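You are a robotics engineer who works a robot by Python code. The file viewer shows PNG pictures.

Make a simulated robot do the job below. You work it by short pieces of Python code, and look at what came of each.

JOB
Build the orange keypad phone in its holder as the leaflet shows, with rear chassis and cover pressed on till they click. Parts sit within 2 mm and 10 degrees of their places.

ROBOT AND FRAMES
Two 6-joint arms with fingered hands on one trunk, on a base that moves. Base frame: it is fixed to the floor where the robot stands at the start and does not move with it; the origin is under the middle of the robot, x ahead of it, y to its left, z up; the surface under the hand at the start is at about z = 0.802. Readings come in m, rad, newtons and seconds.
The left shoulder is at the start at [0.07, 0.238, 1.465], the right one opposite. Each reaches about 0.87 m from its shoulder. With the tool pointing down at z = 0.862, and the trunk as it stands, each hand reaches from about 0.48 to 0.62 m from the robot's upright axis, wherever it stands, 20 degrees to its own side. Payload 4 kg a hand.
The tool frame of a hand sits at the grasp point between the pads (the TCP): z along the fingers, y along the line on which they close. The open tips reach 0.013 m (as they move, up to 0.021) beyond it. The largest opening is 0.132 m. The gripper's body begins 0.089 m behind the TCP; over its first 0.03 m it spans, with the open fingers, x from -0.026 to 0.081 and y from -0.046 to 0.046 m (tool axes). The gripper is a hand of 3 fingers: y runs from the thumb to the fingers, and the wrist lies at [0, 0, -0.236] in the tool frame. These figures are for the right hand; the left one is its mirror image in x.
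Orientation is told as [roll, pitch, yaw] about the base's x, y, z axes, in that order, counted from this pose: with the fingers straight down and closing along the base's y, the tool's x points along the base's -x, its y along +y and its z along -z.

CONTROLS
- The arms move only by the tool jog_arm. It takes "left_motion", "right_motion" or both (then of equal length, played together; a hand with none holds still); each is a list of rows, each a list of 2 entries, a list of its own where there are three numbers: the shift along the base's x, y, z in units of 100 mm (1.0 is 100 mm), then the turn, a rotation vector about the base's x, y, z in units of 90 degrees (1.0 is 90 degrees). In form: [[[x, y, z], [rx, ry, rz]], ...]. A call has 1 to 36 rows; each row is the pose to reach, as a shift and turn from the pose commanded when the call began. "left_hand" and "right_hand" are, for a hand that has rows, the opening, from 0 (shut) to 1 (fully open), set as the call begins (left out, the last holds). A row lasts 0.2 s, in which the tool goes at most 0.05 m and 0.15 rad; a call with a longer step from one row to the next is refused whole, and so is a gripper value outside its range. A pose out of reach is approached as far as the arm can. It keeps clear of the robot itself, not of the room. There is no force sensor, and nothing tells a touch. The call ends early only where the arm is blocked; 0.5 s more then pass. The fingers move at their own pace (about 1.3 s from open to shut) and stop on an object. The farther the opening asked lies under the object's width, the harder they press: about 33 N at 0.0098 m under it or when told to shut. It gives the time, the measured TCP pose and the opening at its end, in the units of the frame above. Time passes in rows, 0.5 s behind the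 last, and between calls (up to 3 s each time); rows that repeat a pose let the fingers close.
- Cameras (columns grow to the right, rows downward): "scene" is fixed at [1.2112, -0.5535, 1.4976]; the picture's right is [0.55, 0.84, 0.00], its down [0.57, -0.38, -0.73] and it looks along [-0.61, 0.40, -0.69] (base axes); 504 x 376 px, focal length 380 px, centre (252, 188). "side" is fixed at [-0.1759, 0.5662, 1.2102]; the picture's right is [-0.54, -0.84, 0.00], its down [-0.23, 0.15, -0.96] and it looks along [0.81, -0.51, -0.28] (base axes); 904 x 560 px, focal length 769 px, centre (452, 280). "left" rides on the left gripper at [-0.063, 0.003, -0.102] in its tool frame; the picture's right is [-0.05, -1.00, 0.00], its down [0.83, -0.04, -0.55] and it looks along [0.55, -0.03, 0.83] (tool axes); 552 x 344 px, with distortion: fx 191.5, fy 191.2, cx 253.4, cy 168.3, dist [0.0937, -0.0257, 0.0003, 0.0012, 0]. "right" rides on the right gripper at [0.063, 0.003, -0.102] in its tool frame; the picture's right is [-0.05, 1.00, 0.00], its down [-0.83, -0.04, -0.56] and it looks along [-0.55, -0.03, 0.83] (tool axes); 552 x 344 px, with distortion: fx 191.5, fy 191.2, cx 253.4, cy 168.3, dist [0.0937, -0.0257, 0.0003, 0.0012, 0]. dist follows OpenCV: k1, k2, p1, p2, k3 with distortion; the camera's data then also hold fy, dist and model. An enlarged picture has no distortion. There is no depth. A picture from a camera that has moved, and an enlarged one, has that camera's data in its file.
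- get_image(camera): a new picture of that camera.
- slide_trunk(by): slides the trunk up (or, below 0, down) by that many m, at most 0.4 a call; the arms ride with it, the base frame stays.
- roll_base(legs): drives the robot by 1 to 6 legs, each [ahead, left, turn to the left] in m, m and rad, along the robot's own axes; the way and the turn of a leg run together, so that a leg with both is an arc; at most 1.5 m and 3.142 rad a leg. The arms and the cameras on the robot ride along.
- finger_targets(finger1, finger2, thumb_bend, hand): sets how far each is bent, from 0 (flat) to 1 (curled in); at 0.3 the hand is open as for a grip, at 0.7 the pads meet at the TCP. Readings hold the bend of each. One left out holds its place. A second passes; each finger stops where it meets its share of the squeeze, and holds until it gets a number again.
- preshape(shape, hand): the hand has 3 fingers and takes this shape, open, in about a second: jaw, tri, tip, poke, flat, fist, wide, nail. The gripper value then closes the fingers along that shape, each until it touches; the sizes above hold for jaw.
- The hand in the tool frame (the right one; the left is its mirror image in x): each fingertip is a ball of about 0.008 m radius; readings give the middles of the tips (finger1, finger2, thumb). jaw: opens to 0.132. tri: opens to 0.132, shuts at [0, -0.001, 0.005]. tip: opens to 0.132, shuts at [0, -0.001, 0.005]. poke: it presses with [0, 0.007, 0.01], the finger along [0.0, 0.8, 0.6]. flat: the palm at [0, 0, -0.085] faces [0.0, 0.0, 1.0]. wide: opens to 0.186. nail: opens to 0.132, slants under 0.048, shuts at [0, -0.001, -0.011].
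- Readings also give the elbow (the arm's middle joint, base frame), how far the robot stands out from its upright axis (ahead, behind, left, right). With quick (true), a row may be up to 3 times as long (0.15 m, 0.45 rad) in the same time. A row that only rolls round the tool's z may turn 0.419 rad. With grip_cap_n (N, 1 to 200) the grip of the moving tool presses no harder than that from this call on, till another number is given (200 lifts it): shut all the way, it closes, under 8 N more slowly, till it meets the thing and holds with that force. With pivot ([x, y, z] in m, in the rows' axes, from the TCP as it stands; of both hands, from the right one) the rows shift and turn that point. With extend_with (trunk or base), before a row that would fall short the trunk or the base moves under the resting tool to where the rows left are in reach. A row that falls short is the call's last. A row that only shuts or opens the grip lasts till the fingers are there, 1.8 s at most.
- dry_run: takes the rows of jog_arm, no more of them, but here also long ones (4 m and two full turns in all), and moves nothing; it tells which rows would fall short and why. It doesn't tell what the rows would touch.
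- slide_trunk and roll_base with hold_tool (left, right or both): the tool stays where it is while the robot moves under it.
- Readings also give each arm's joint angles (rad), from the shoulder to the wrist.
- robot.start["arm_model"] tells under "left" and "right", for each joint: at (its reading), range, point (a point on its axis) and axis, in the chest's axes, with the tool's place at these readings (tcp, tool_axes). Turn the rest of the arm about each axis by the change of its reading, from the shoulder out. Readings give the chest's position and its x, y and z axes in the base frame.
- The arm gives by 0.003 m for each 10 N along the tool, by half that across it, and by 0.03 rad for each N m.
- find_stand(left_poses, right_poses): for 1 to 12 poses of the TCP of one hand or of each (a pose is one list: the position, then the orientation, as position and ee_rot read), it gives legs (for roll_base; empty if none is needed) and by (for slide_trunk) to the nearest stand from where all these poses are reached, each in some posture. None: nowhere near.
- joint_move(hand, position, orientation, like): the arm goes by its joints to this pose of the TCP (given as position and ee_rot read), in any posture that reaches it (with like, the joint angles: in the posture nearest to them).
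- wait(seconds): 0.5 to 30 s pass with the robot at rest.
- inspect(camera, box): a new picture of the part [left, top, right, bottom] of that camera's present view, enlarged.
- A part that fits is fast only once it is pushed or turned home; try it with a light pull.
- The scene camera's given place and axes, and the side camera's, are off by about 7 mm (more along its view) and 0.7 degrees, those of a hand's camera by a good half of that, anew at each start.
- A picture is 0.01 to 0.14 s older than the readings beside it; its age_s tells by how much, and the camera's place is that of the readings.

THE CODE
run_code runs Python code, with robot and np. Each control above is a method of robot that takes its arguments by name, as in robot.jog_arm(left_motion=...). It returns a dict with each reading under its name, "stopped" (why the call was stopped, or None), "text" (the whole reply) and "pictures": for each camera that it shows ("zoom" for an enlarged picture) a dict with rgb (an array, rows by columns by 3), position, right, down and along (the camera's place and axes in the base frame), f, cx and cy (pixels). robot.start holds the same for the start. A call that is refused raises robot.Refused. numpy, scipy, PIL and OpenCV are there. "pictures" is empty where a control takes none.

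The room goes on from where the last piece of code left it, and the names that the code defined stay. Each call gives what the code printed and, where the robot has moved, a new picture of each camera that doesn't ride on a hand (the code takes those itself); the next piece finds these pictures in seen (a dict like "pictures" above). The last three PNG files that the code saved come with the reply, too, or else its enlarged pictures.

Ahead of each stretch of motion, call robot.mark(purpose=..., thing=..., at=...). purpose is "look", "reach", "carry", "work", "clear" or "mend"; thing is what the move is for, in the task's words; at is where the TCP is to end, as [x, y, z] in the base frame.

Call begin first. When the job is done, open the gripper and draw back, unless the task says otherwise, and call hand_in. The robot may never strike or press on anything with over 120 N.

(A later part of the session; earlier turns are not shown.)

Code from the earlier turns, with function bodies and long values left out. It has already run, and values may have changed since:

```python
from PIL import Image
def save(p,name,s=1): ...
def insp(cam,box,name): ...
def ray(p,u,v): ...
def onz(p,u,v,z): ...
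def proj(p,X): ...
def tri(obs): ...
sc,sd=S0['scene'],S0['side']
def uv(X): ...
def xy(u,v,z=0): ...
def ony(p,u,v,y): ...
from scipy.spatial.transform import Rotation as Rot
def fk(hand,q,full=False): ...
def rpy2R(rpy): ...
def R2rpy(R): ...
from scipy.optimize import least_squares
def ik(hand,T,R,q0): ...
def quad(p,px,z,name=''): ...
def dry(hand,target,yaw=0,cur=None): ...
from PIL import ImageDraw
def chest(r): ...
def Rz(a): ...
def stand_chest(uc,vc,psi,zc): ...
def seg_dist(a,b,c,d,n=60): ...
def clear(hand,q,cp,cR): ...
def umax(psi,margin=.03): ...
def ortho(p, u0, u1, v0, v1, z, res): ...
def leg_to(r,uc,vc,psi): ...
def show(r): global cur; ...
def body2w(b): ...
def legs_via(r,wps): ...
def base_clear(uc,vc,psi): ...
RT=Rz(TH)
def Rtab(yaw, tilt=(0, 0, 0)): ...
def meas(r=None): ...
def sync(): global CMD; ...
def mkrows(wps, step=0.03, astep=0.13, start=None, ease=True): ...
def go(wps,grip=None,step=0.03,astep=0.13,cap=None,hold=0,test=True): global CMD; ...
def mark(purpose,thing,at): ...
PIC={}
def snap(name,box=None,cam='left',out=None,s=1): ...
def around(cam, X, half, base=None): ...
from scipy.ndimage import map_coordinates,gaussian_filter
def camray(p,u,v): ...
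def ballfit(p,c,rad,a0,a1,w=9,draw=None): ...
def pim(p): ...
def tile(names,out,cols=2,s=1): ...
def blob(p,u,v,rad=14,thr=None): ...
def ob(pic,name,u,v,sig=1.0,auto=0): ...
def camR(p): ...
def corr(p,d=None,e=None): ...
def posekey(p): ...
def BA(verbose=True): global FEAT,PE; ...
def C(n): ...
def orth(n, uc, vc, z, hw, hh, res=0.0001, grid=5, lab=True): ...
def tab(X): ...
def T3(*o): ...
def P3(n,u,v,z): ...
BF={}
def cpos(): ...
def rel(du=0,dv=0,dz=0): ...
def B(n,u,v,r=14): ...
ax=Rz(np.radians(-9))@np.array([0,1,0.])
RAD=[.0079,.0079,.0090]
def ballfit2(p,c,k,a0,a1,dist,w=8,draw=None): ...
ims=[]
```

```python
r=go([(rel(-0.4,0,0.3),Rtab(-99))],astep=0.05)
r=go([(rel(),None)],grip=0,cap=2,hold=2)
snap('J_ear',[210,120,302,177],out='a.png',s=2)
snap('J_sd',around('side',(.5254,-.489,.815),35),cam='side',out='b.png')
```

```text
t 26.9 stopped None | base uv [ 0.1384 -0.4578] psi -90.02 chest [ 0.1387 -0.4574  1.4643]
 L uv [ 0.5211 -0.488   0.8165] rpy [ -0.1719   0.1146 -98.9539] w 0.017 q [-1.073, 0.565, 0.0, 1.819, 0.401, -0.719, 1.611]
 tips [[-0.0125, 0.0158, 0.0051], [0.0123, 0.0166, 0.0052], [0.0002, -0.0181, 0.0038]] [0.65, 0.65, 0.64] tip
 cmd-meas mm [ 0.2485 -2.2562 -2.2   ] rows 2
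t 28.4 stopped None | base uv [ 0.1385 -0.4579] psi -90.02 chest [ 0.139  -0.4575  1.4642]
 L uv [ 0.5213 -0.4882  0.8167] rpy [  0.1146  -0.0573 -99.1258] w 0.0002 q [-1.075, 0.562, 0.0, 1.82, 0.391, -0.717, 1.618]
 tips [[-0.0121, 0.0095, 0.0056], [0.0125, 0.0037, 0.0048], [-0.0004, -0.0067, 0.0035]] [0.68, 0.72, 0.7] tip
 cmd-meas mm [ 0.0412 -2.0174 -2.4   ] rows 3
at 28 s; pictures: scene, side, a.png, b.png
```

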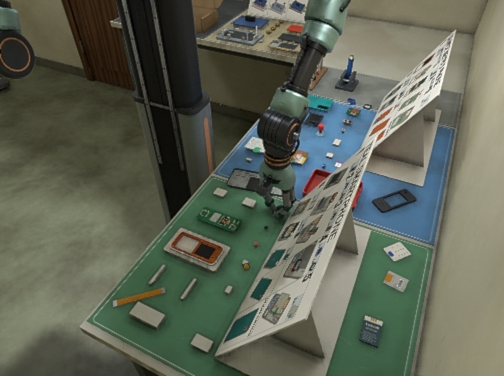

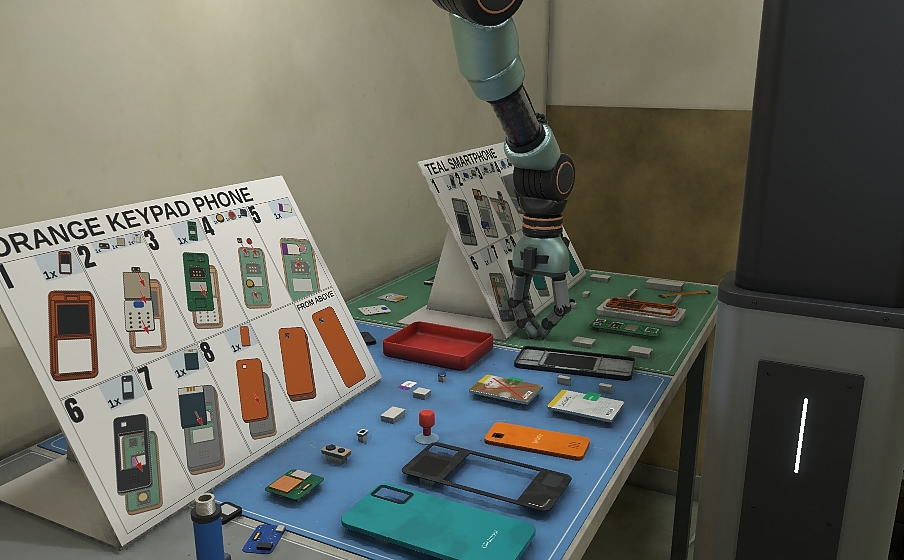

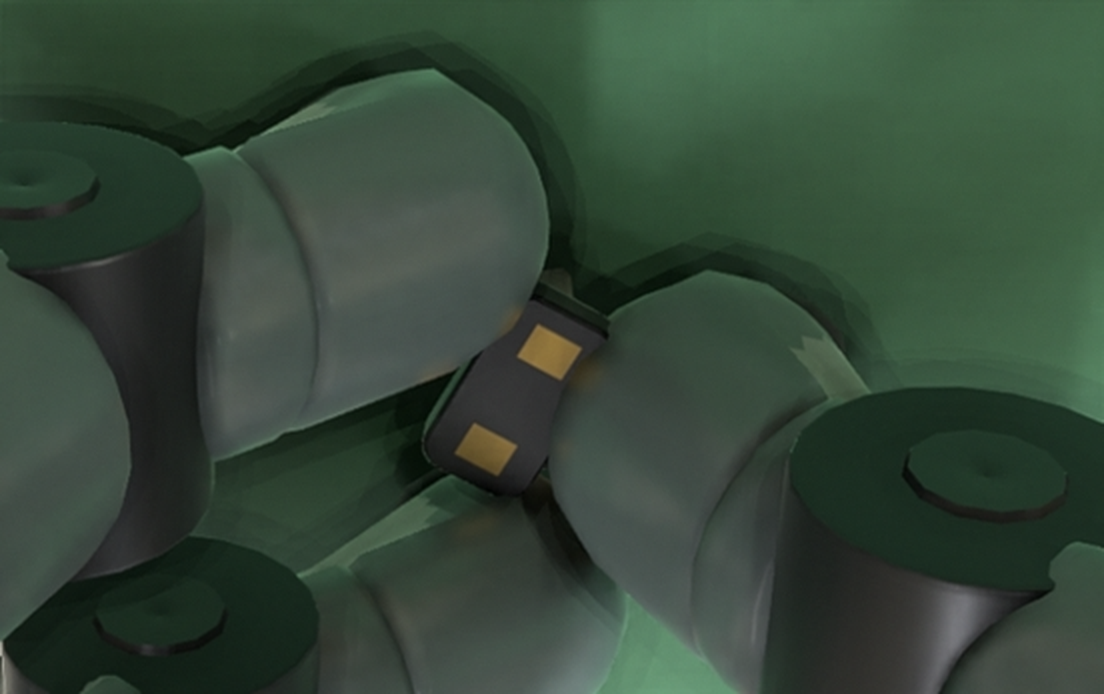

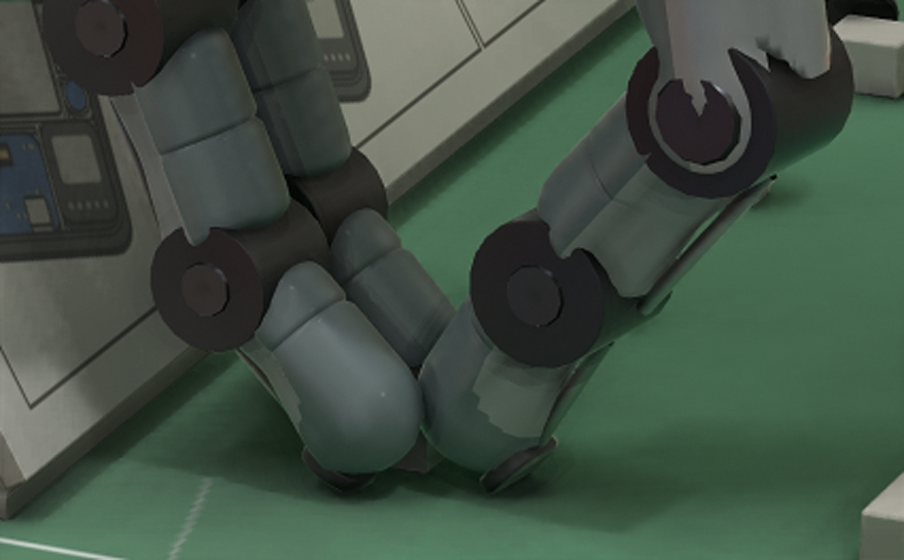

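```python
mark('carry','earpiece',(.457,-.674,.832))
r=go([(rel(0,0,6),None,0.003),(rel(0,0,18),None,0.006)])
snap('K_ear',[210,120,302,177],out='a.png',s=2)
snap('K_sd',around('side',(.5254,-.489,.822),35),cam='side',out='b.png')
snap('K_sc',around('scene',(.5254,-.489,.822),20),cam='scene',out='c.png')
```

```text
t 29.6 stopped None | base uv [ 0.1384 -0.4578] psi -90.02 chest [ 0.1388 -0.4584  1.4633]
 L uv [ 0.5229 -0.4883  0.8333] rpy [  0.       0.1146 -99.0112] w 0.0002 q [-1.124, 0.62, 0.0, 1.887, 0.386, -0.728, 1.688]
 tips [[-0.0121, 0.0087, 0.0058], [0.0125, 0.0037, 0.0048], [-0.0004, -0.0067, 0.0035]] [0.69, 0.72, 0.7] tip
 cmd-meas mm [-1.5711 -1.9933 -1.    ] rows 4
at 30 s; pictures: scene, side, a.png, b.png, c.png
```

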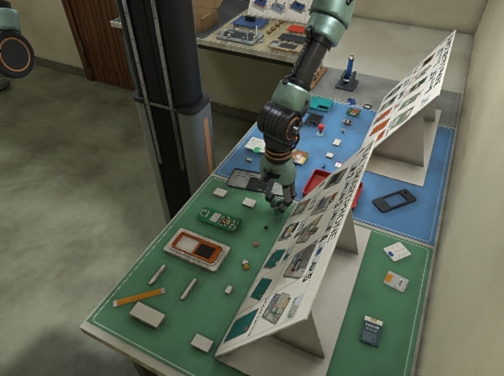

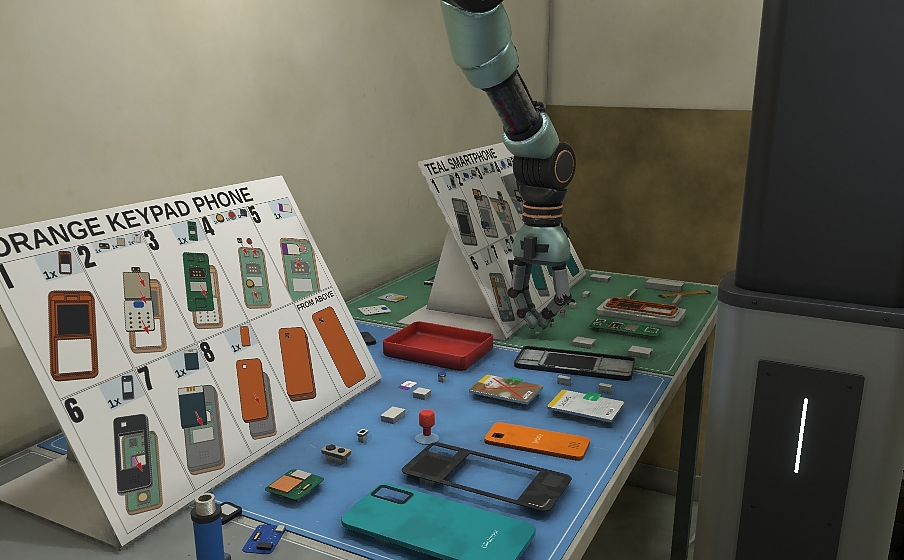

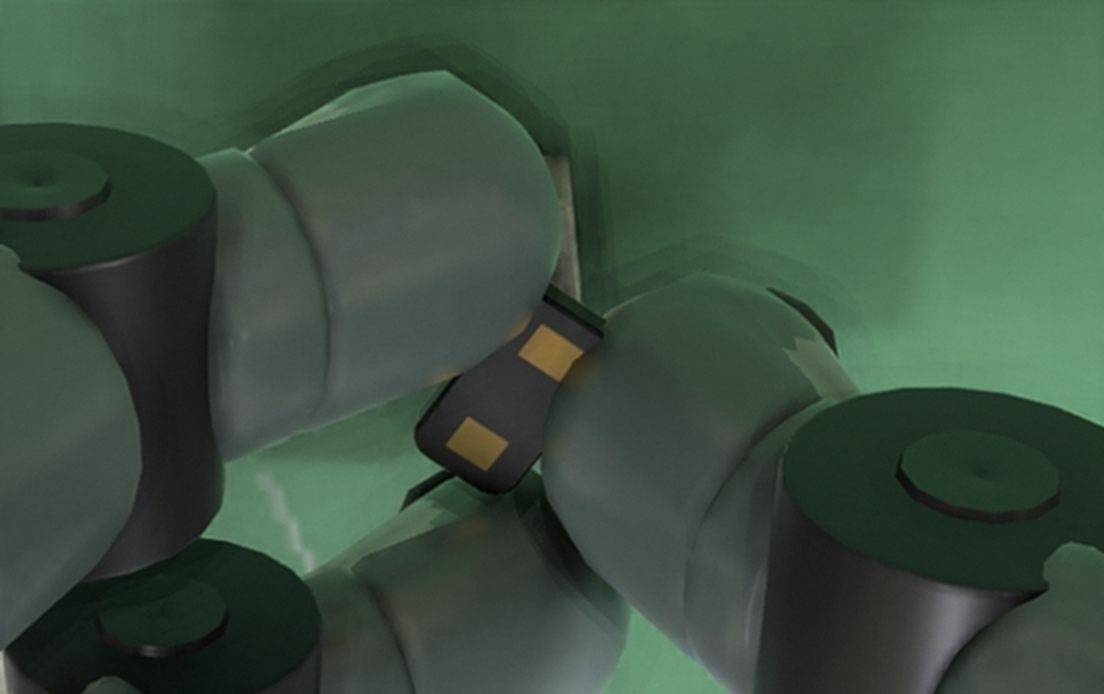

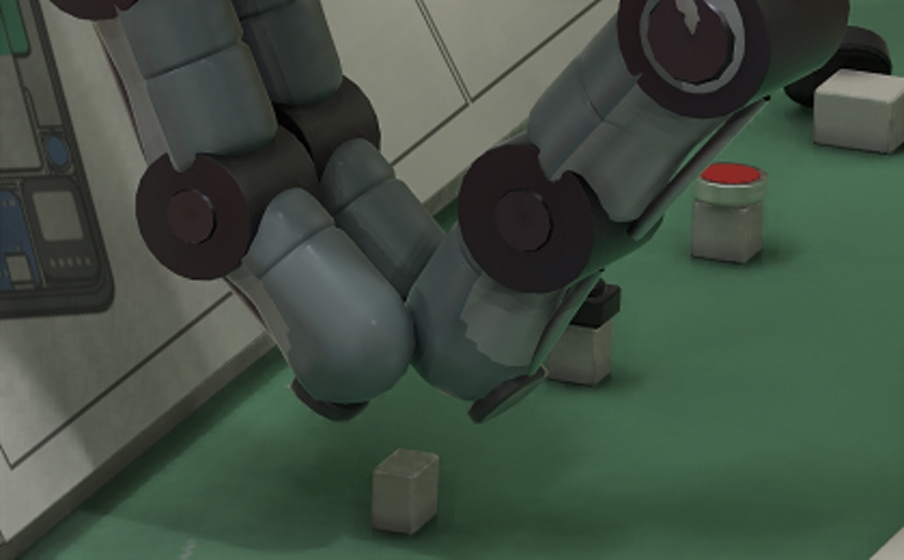

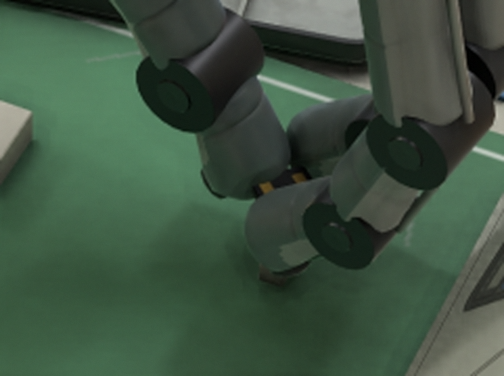

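```python
CAMR=None
def tool_of(n):
    # tool pose that belongs to the picture's own camera pose (no separate reading noise)
    p=PIC[n]; M=camR(p); Mt=np.stack([[-.0519,-.9986,.0009],[.8311,-.0431,-.5544],[.5538,-.0281,.8322]],1); u_,s_,v_=np.linalg.svd(Mt); Mt=u_@v_
    R=M@Mt.T; return p['position']-R@np.array([-.0634,.0037,-.1025]),R
def intool(n,u,v,zt):
    p=corr(PIC[n]); T,R=tool_of(n); o,d=ray(p,u,v); o=R.T@(o-T); d=R.T@d
    return (o+d*(zt/1000-o[2])/d[2])*1000
for n,a,b in [('J_ear',(275,176),(243,225)),('K_ear',(275,176),(239,222))]:
    pa=intool(n,*blob(PIC[n],*a,20)[:2],4.3); pb=intool(n,*blob(PIC[n],*b,20)[:2],4.3); print(n,pa,pb,(pa+pb)/2,np.linalg.norm(pa-pb),np.degrees(np.arctan2(*(pb-pa)[[1,0]])))
print(T3(B('K_ear',239,222,20),('K_sc',297,178)),tab(tool_of('K_ear')[0]))
tile([orth('B_h1',.457,-.674,.8163,.012,.012,.00005),orth('h_sc',.457,-.674,.8163,.012,.012,.00005),orth('A_holder',.457,-.674,.8163,.012,.012,.00005),orth('S_top',.457,-.674,.8163,.012,.012,.00005)],'a.png')
```

```text
J_ear [-5.9885  1.8308  4.3   ] [0.1176 4.9307 4.3   ] [-2.9355  3.3808  4.3   ] 6.847912732196097 26.916487037296218
K_ear [-5.956   1.7706  4.3   ] [-0.209   5.4258  4.3   ] [-3.0825  3.5982  4.3   ] 6.810937926018826 32.45722576620452
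(array([ 527.54, -490.85,  829.62]), array([0.2, 0.2])) [ 522.09 -490.12  834.14]
a.png tile size 480 480
at 30 s; pictures: a.png
```

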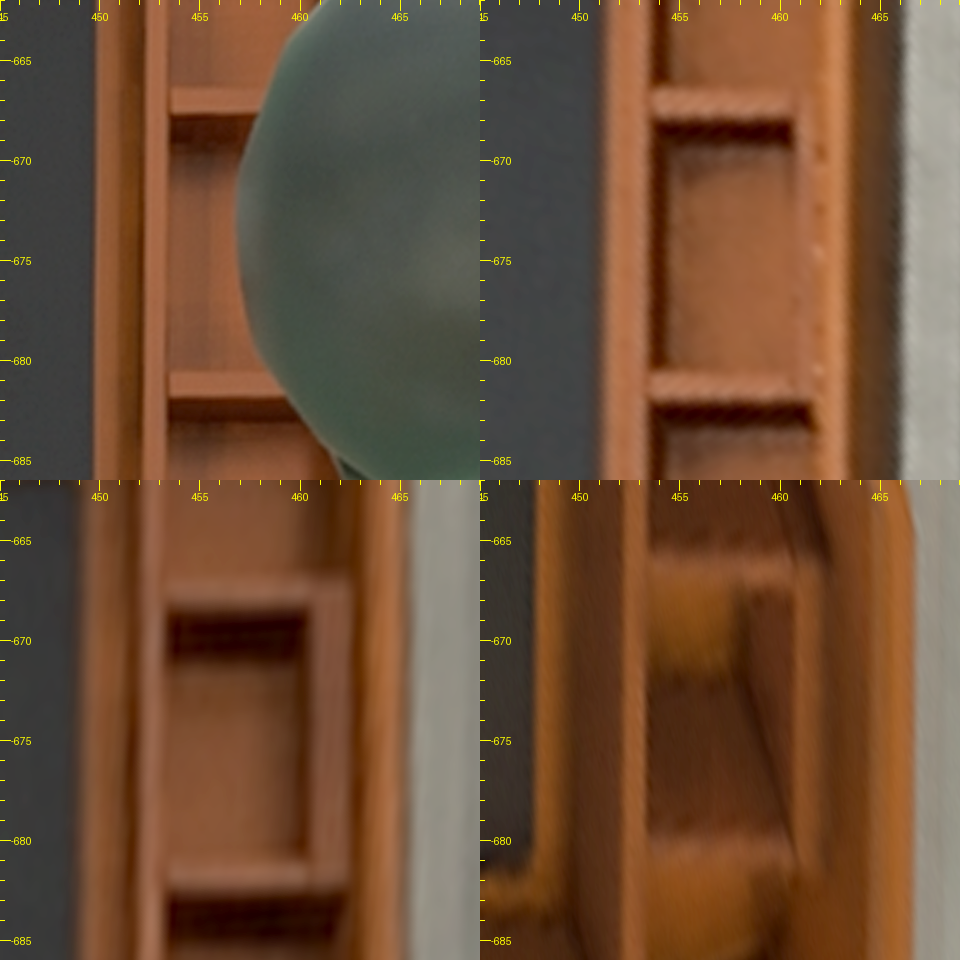

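```python
mark('carry','earpiece',(.4523,-.6731,.833))
r=go([((.510,-.525,.846),Rtab(-92),0.02),((.460,-.655,.848),Rtab(-66),0.035),((.4523,-.6731,.8365),Rtab(-62),0.012)],hold=1)
snap('L_ear',[210,115,302,172],out='a.png',s=2)
snap('L_sd',around('side',(.457,-.674,.824),35),cam='side',out='b.png')
snap('L_sc',around('scene',(.457,-.674,.824),20),cam='scene',out='c.png')
snap('L_wide',[170,80,400,223])
```

```text
t 31.5 stopped None | base uv [ 0.1386 -0.4578] psi -90.02 chest [ 0.1384 -0.4586  1.465 ]
 L uv [ 0.4515 -0.671   0.8372] rpy [ -0.1719   0.2865 -62.3419] w 0.0002 q [-0.599, 0.305, 0.0, 1.881, 0.265, -1.271, 2.149]
 tips [[-0.0121, 0.0087, 0.0058], [0.0125, 0.0037, 0.0048], [-0.0004, -0.0067, 0.0035]] [0.69, 0.72, 0.7] tip
 cmd-meas mm [ 0.7799 -2.118  -0.7   ] rows 9
at 32 s; pictures: scene, side, a.png, b.png, c.png
```

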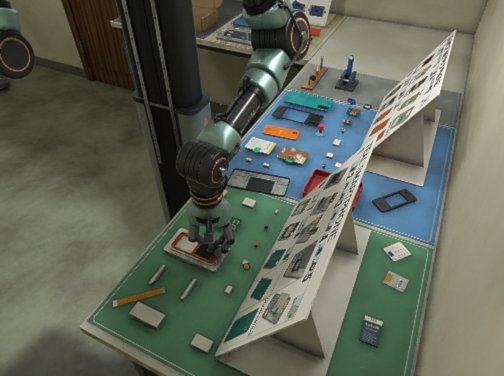

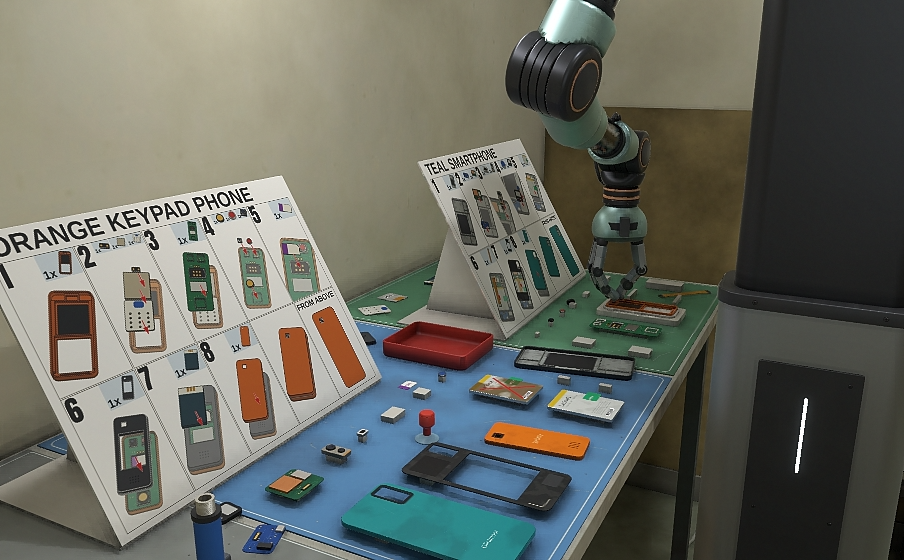

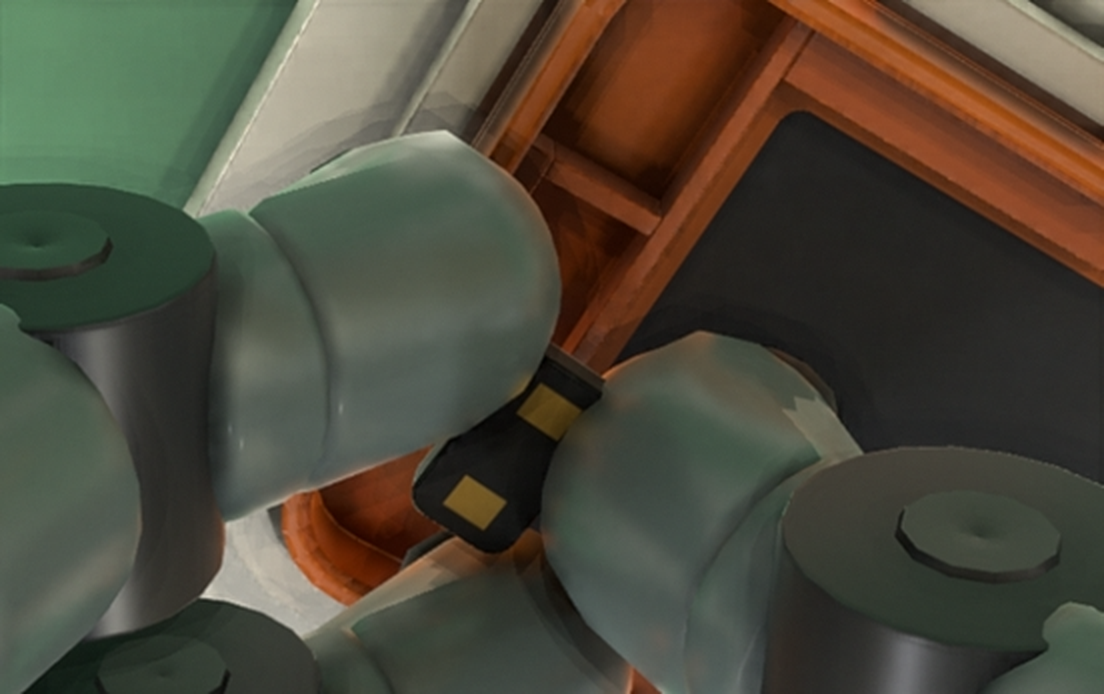

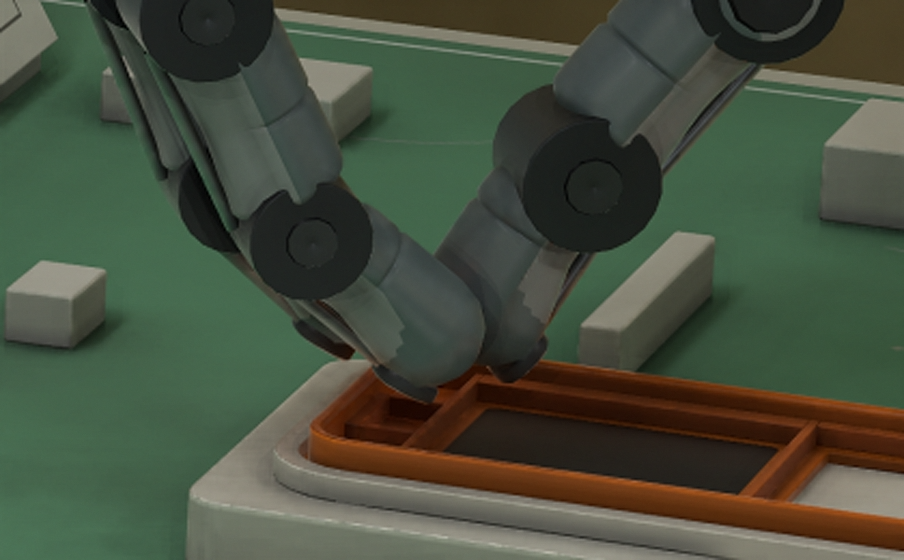

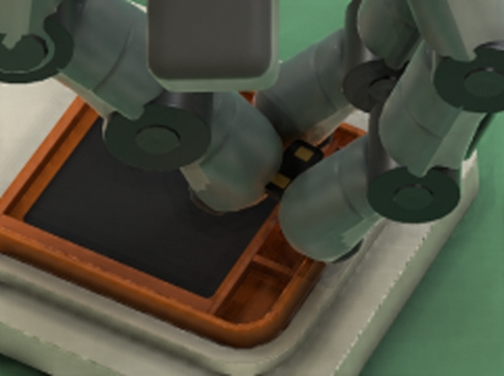

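```python
def refine(obs,sp=.001,sr=.003,verbose=True):
    # obs: (picture, point in table mm, u, v); all from one hand pose
    def f(e):
        r=[(proj(corr(PIC[n],None,e),RT@(np.array(X)/1000))[0]-[u,v])/1.0 for n,X,u,v in obs]
        return np.r_[np.concatenate(r),e[:3]/sp,e[3:]/sr]
    s=least_squares(f,np.zeros(6),x_scale=1e-3); PE[posekey(PIC[obs[0][0]])]=s.x
    if verbose: print('pose fix',np.round(RT.T@s.x[:3]*1000,2),np.round(np.degrees(RT.T@s.x[3:]),2),'res',np.round(s.fun[:-6],1))
def toolw(n):
    T,R=tool_of(n); e=PE.get(posekey(PIC[n]),np.zeros(6)); Re=Rot.from_rotvec(e[3:]).as_matrix(); T0=PIC[n]['tool'][0]
    return T0+Re@(T-T0)+e[:3],Re@R
save(PIC['L_wide'],'a.png',2)
print(P3('B_h1',133,171,.8163),P3('B_h1',141,100.5,.8163),P3('B_h1',428,116,.8163),P3('B_h1',145,305,.8163),P3('B_h1',402,317,.8163))
refine([('L_ear',(452.0,-692.5,816.3),392,40),('L_ear',(453.45,-680.6,816.3),324.5,118.5)])
a=T3(B('L_ear',275,206,20),B('L_sc',279,182,9)); b=T3(B('L_ear',237,252,20),B('L_sc',302,153,9)); print(a,b,(a[0]+b[0])/2,np.degrees(np.arctan2(*(b[0]-a[0])[[1,0]])),tab(toolw('L_ear')[0]))
```

```text
[ 453.48 -680.68  816.3 ] [ 451.97 -692.53  816.3 ] [ 408.45 -692.23  816.3 ] [ 452.11 -655.75  816.3 ] [ 408.62 -655.56  816.3 ]
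pose fix [1.37 2.69 0.54] [ 0.03 -0.02  0.01] res [-0.1 -0.  -0.2  0.2]
(array([ 456.56, -675.13,  832.61]), array([0.02, 0.02])) (array([ 458.04, -668.98,  833.7 ]), array([0.04, 0.04])) [ 457.3   -672.055  833.155] 76.46903596701063 [ 452.76 -670.85  837.09]
at 32 s; pictures: a.png
```

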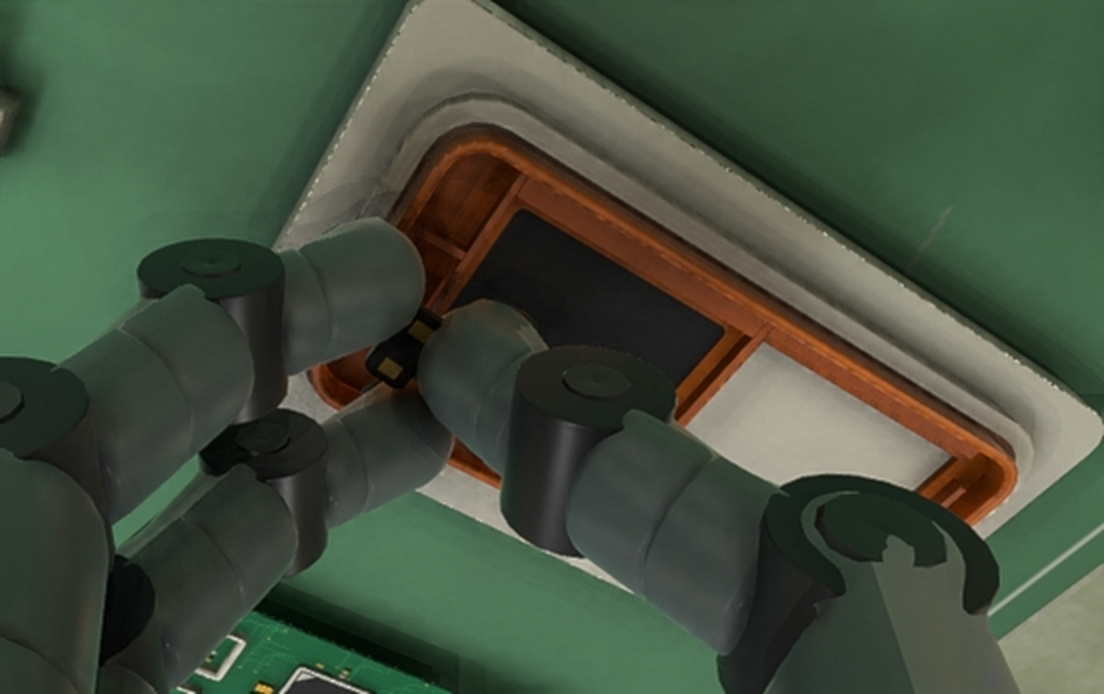

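```python
T,R=toolw('L_ear'); X=T+R@PIC['L_ear']['tips'][1]
print(proj(C('L_sd'),X),tab(X))
im=pim(PIC['L_sd']); d=ImageDraw.Draw(im)
c,e=ballfit2(PIC['L_sd'],(428,328),1,-35,75,np.linalg.norm(X-sd['position']),draw=d); print(c,e)
c2,e2=ballfit2(PIC['L_wide'],(200,226),1,0,80,np.linalg.norm(X-C('L_ear')['position']),w=4); print(c2,e2,proj(C('L_wide'),X))
print(T3(('L_sd',*c),('L_wide',*c2)))
for z in (.8325,.833):
    for n,a,b in [('L_ear',B('L_ear',275,206,20),B('L_ear',237,252,20)),('L_sc',B('L_sc',279,182,9),B('L_sc',302,153,9))]:
        pa,pb=P3(*a,z),P3(*b,z); print(z,n,pa,pb,(pa+pb)/2,np.degrees(np.arctan2(*(pb-pa)[[1,0]])))
im.crop((250,200,650,450)).resize((800,500)).save('a.png')
```

```text
[[428.7734 334.6244]] [ 450.18 -658.06  832.33]
[423.0853 327.4298] 0.5317440282737184
[191.0008 231.1746] 2.5356417280823558 [[200.098  222.6845]]
(array([ 450.88, -655.3 ,  833.9 ]), array([0.59, 0.59]))
0.8325 L_ear [ 456.52 -675.09  832.5 ] [ 457.72 -668.31  832.5 ] [ 457.12 -671.7   832.5 ] 79.96309754603625
0.8325 L_sc [ 456.52 -675.05  832.5 ] [ 457.47 -668.25  832.5 ] [ 456.995 -671.65   832.5  ] 82.04691802856117
0.833 L_ear [ 456.66 -675.32  833.  ] [ 457.86 -668.57  833.  ] [ 457.26  -671.945  833.   ] 79.91940201245778
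0.833 L_sc [ 456.75 -675.36  833.  ] [ 457.7  -668.57  833.  ] [ 457.225 -671.965  833.   ] 82.03535529506506
at 32 s; pictures: a.png
```

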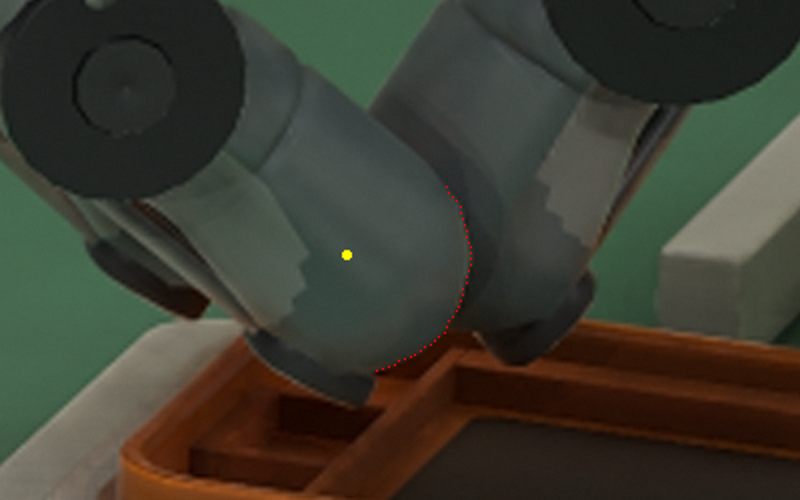

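```python
r=go([(rel(0.9,-1.4,-3.2),None)],hold=1)
r=go([(rel(),None)],grip=0.0033/0.132,hold=1)
snap('M_ear',[210,115,302,172],out='a.png',s=2)
snap('M_sd',around('side',(.457,-.674,.824),35),cam='side',out='b.png')
snap('M_sc',around('scene',(.457,-.674,.824),20),cam='scene',out='c.png')
```

```text
t 32.0 stopped None | base uv [ 0.1385 -0.4579] psi -90.02 chest [ 0.1386 -0.4585  1.465 ]
 L uv [ 0.4531 -0.6733  0.834 ] rpy [ -0.1719   0.2865 -62.3419] w 0.0002 q [-0.592, 0.307, 0.0, 1.868, 0.269, -1.264, 2.145]
 tips [[-0.0121, 0.0087, 0.0058], [0.0125, 0.0037, 0.0048], [-0.0004, -0.0067, 0.0035]] [0.69, 0.72, 0.7] tip
 cmd-meas mm [ 0.1389 -1.2125 -0.7   ] rows 2
t 33.2 stopped None | base uv [ 0.1385 -0.4579] psi -90.02 chest [ 0.1385 -0.4585  1.465 ]
 L uv [ 0.453  -0.6732  0.8344] rpy [ -0.0573   0.1719 -61.8262] w 0.002 q [-0.592, 0.307, 0.0, 1.869, 0.271, -1.265, 2.154]
 tips [[-0.0122, 0.0096, 0.0051], [0.0124, 0.0095, 0.0051], [0.0002, -0.0095, 0.0052]] [0.69, 0.69, 0.7] tip
 cmd-meas mm [ 0.2249 -1.2634 -1.1   ] rows 2
at 33 s; pictures: scene, side, a.png, b.png, c.png
```

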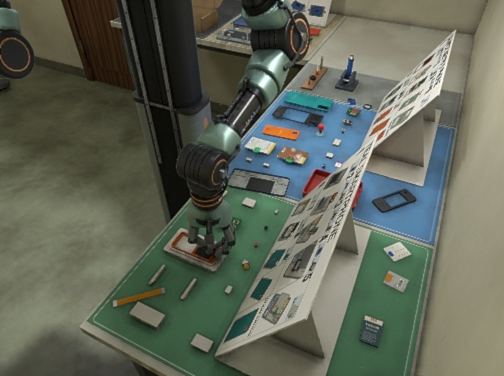

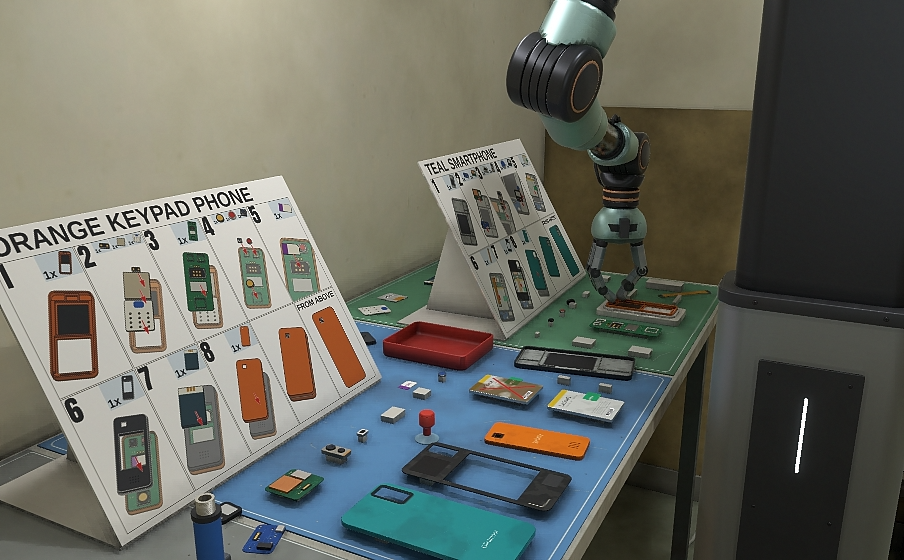

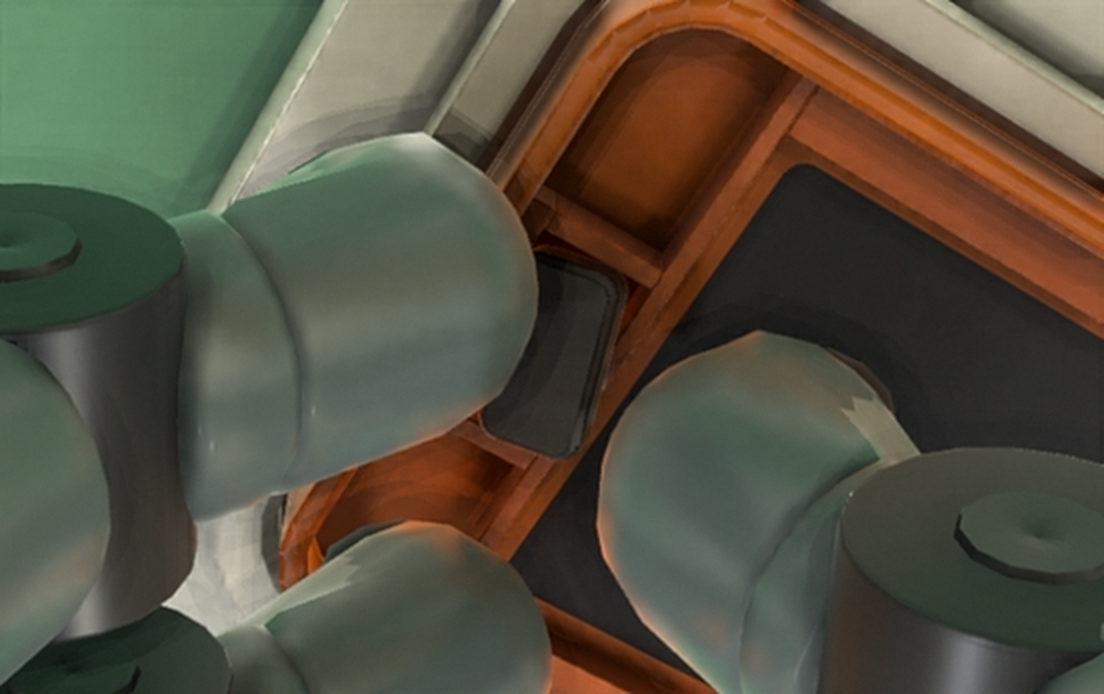

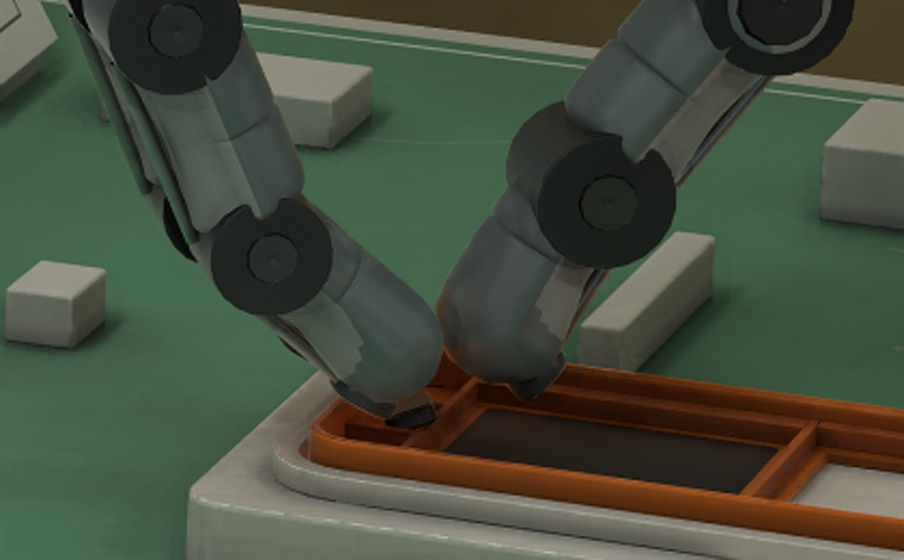

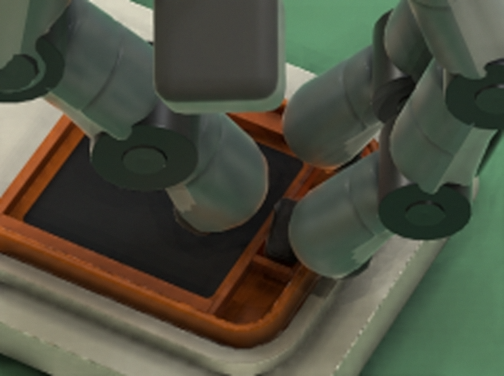

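```python
mark('mend','earpiece',(.457,-.748,.845))
r=go([(rel(0,0,12),None,0.012),((.455,-.745,.85),Rtab(-180),0.03)],grip=1.0,astep=0.14,hold=1)
snap('N_ear',around('left',(.457,-.672,.822),46),out='a.png',s=2)
snap('N_sd',around('side',(.457,-.674,.824),26),cam='side',out='b.png')
snap('N_sc',around('scene',(.457,-.674,.82),15),cam='scene',out='c.png')
```

```text
t 37.0 stopped None | base uv [ 0.1385 -0.4579] psi -90.02 chest [ 0.1385 -0.4588  1.465 ]
 L uv [ 0.4563 -0.7442  0.8514] rpy [  -0.0573   -0.1719 -179.9128] w 0.1305 q [-0.393, 0.29, 0.0, 1.806, 0.272, -1.403, 0.066]
 tips [[-0.0126, 0.0737, 0.0046], [0.0115, 0.0742, 0.0054], [0.0001, -0.0744, 0.0048]] [0.3, 0.3, 0.31] tip
 cmd-meas mm [-1.3069 -0.7827 -1.4   ] rows 17
at 37 s; pictures: scene, side, a.png, b.png, c.png
```

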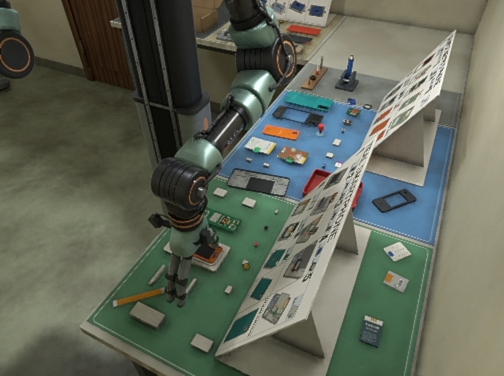

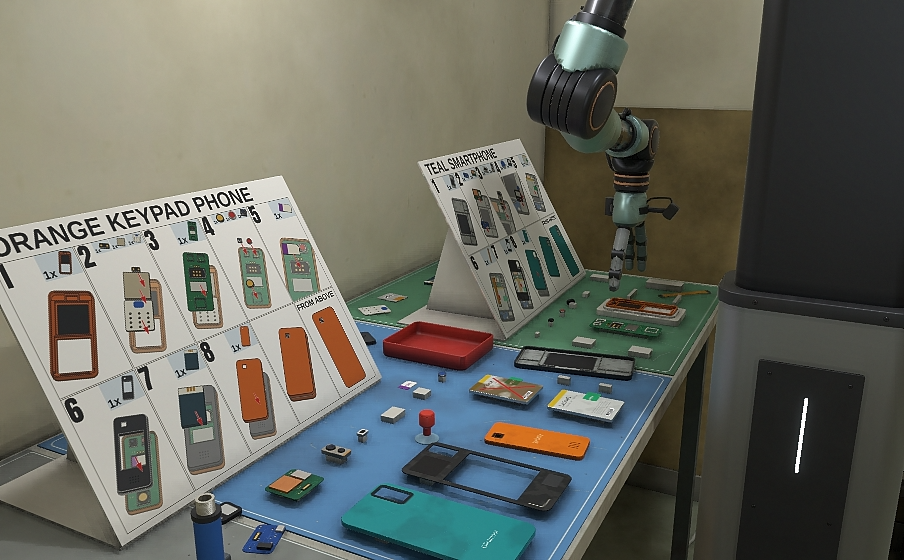

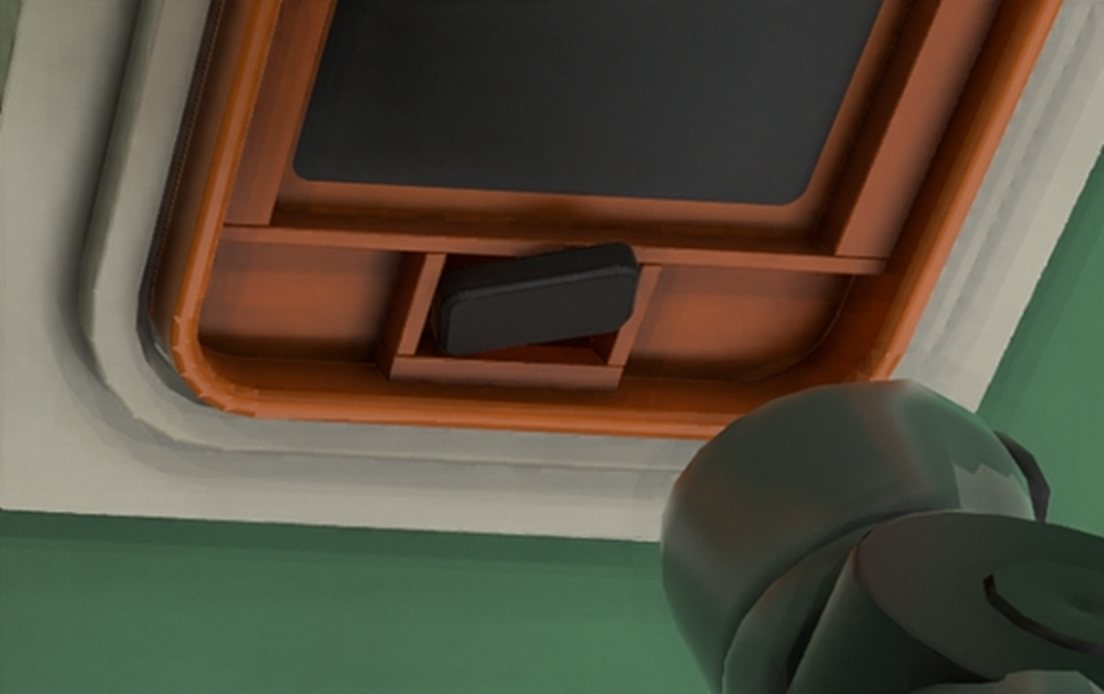

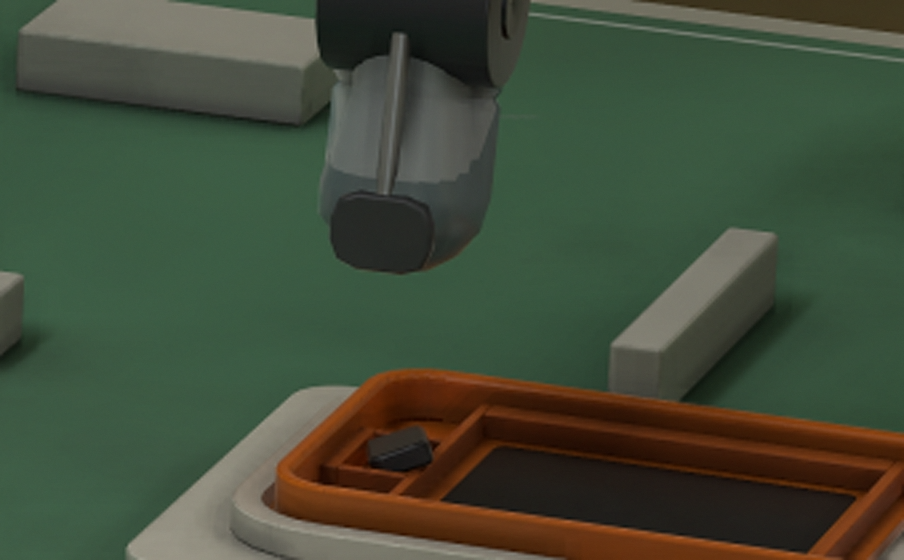

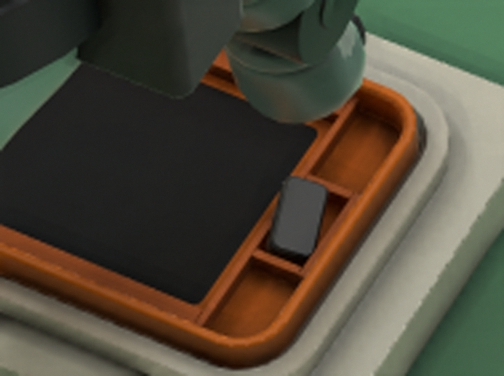

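```python
HF={'r0':(451.97,-692.53,816.3),'r1':(408.45,-692.23,816.3),'r2':(452.11,-655.75,816.3),'r3':(408.62,-655.56,816.3),'q0':(453.48,-680.68,816.3),'q1':(453.5,-667.75,816.3)}
refine([('N_ear',HF['r0'],135.5,113),('N_ear',HF['r2'],418,128),('N_ear',HF['q0'],223,127.5),('N_ear',HF['q1'],321,132.5)])
print(tab(toolw('N_ear')[0]))
for k,(a,b) in {'A':((224,146.5),(269,246)),'B':((320,132),(289,174)),'C':((315,161),(331,186)),'D':((221.5,179),(309,260))}.items():
    print(k,T3(('N_ear',*a),('N_sc',*b)))
print('filler',P3('N_ear',208,178,.8163),P3('N_ear',304,183,.8163),P3('N_ear',196,188,.8163))
def boxlines(n,c,Rm,size,im,s=1,col='yellow',rr=1.2):
    d=ImageDraw.Draw(im); hx,hy,hz=np.array(size)/2
    for z in (hz,-hz):
        P=[]
        for (sx,sy),a0 in zip([(1,1),(-1,1),(-1,-1),(1,-1)],(0,90,180,270)):
            for a in np.radians(np.linspace(a0,a0+90,4)): P.append([sx*(hx-rr)+rr*np.cos(a),sy*(hy-rr)+rr*np.sin(a),z])
        q=proj(C(n),((np.array(c)+np.array(P)@Rm.T)/1000)@RT.T)*s
        d.line([tuple(x) for x in np.r_[q,q[:1]]],fill=col if z>0 else 'cyan')
    return im
def crop(n,c,half,s):
    im=pim(PIC[n]); im=Image.fromarray((255*(np.array(im)/255.)**.6).astype('uint8')).resize((im.width*s,im.height*s),Image.BICUBIC); return im
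tile([crop('N_sd',0,0,4).crop((1300,1600,1900,2050)),crop('N_sc',0,0,4).crop((900,650,1500,1100))],'a.png')
```

```text
pose fix [-0.67 -0.24 -0.02] [-0.03  0.01  0.1 ] res [-0.6 -0.  -0.5 -0.9  0.1  0.6  1.   0.3]
[ 456.62 -743.81  851.61]
A (array([ 455.4 , -680.47,  817.77]), array([0.06, 0.06]))
B (array([ 452.28, -669.47,  818.96]), array([0.1, 0.1]))
C (array([ 457.47, -667.24,  816.47]), array([0.14, 0.14]))
D (array([ 460.76, -678.84,  816.07]), array([0.17, 0.17]))
filler [ 460.65 -680.59  816.3 ] [ 460.75 -667.69  816.3 ] [ 462.19 -681.76  816.3 ]
a.png tile size 600 450
at 37 s; pictures: a.png
```

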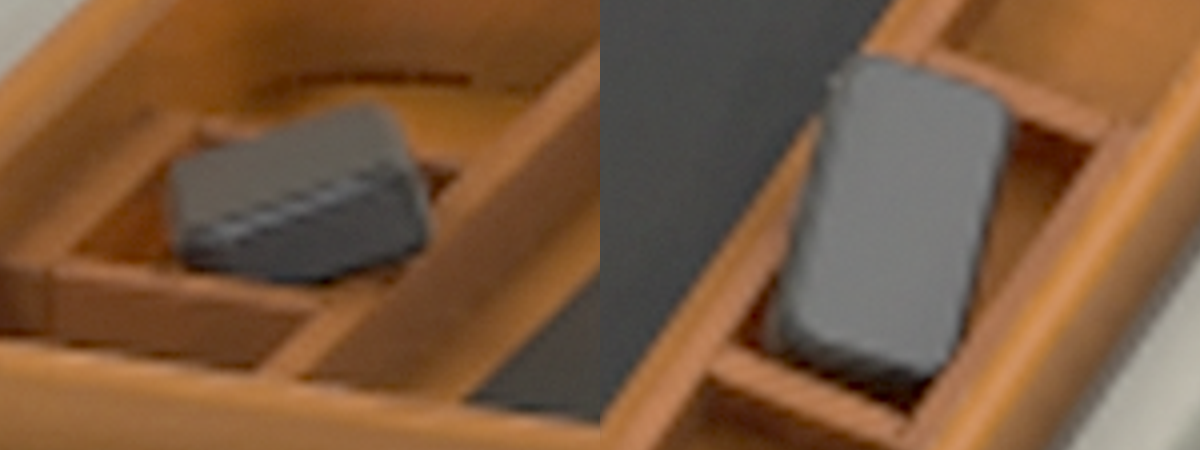

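```python
def thumb(n_sd,n_h,k=2,a_sd=(0,60),a_h=(140,260),out=None):
    T,R=toolw(n_h); X=T+R@PIC[n_h]['tips'][k]
    im=pim(PIC[n_sd]); d=ImageDraw.Draw(im); im2=pim(PIC[n_h]); d2=ImageDraw.Draw(im2)
    c,e=ballfit2(PIC[n_sd],proj(C(n_sd),X)[0],k,*a_sd,np.linalg.norm(X-C(n_sd)['position']),draw=d,w=12)
    c2,e2=ballfit2(PIC[n_h],proj(C(n_h),X)[0],k,*a_h,np.linalg.norm(X-C(n_h)['position']),draw=d2,w=12)
    res=T3((n_sd,*c),(n_h,*c2)); print('ball',k,res,'fit',round(e,2),round(e2,2),'from readings',tab(X))
    if out: tile([im,im2],out)
    return res[0]
b=thumb('N_sd','N_ear',a_sd=(-5,70),a_h=(175,275))
tgt=np.array([455.8,-673.6,828.7]); d=tgt-b; print(d)
mark('mend','earpiece',rel(*d))
r=go([(rel(d[0],d[1],d[2]+5),None,0.012),(rel(*d),None,0.003)],hold=1)
snap('O_ear',around('left',(.457,-.672,.822),46),out='a.png',s=2)
snap('O_sd',around('side',(.457,-.674,.824),26),cam='side',out='b.png')
snap('O_sc',around('scene',(.457,-.674,.82),15),cam='scene',out='c.png')
```

```text
ball 2 (array([ 456.09, -669.14,  847.2 ]), array([0.04, 0.04])) fit 0.76 0.85 from readings [ 456.64 -669.4   846.95]
[ -0.29  -4.46 -18.5 ]
t 38.1 stopped None | base uv [ 0.1385 -0.4579] psi -90.02 chest [ 0.1385 -0.4588  1.465 ]
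 L uv [ 0.4551 -0.7485  0.8328] rpy [  -0.0573   -0.1719 -179.7982] w 0.1305 q [-0.361, 0.265, 0.0, 1.724, 0.255, -1.36, 0.042]
 tips [[-0.0126, 0.0737, 0.0046], [0.0115, 0.0742, 0.0054], [0.0001, -0.0744, 0.0048]] [0.3, 0.3, 0.31] tip
 cmd-meas mm [-0.3549 -0.9815 -1.3   ] rows 5
at 38 s; pictures: scene, side, a.png, b.png, c.png
```

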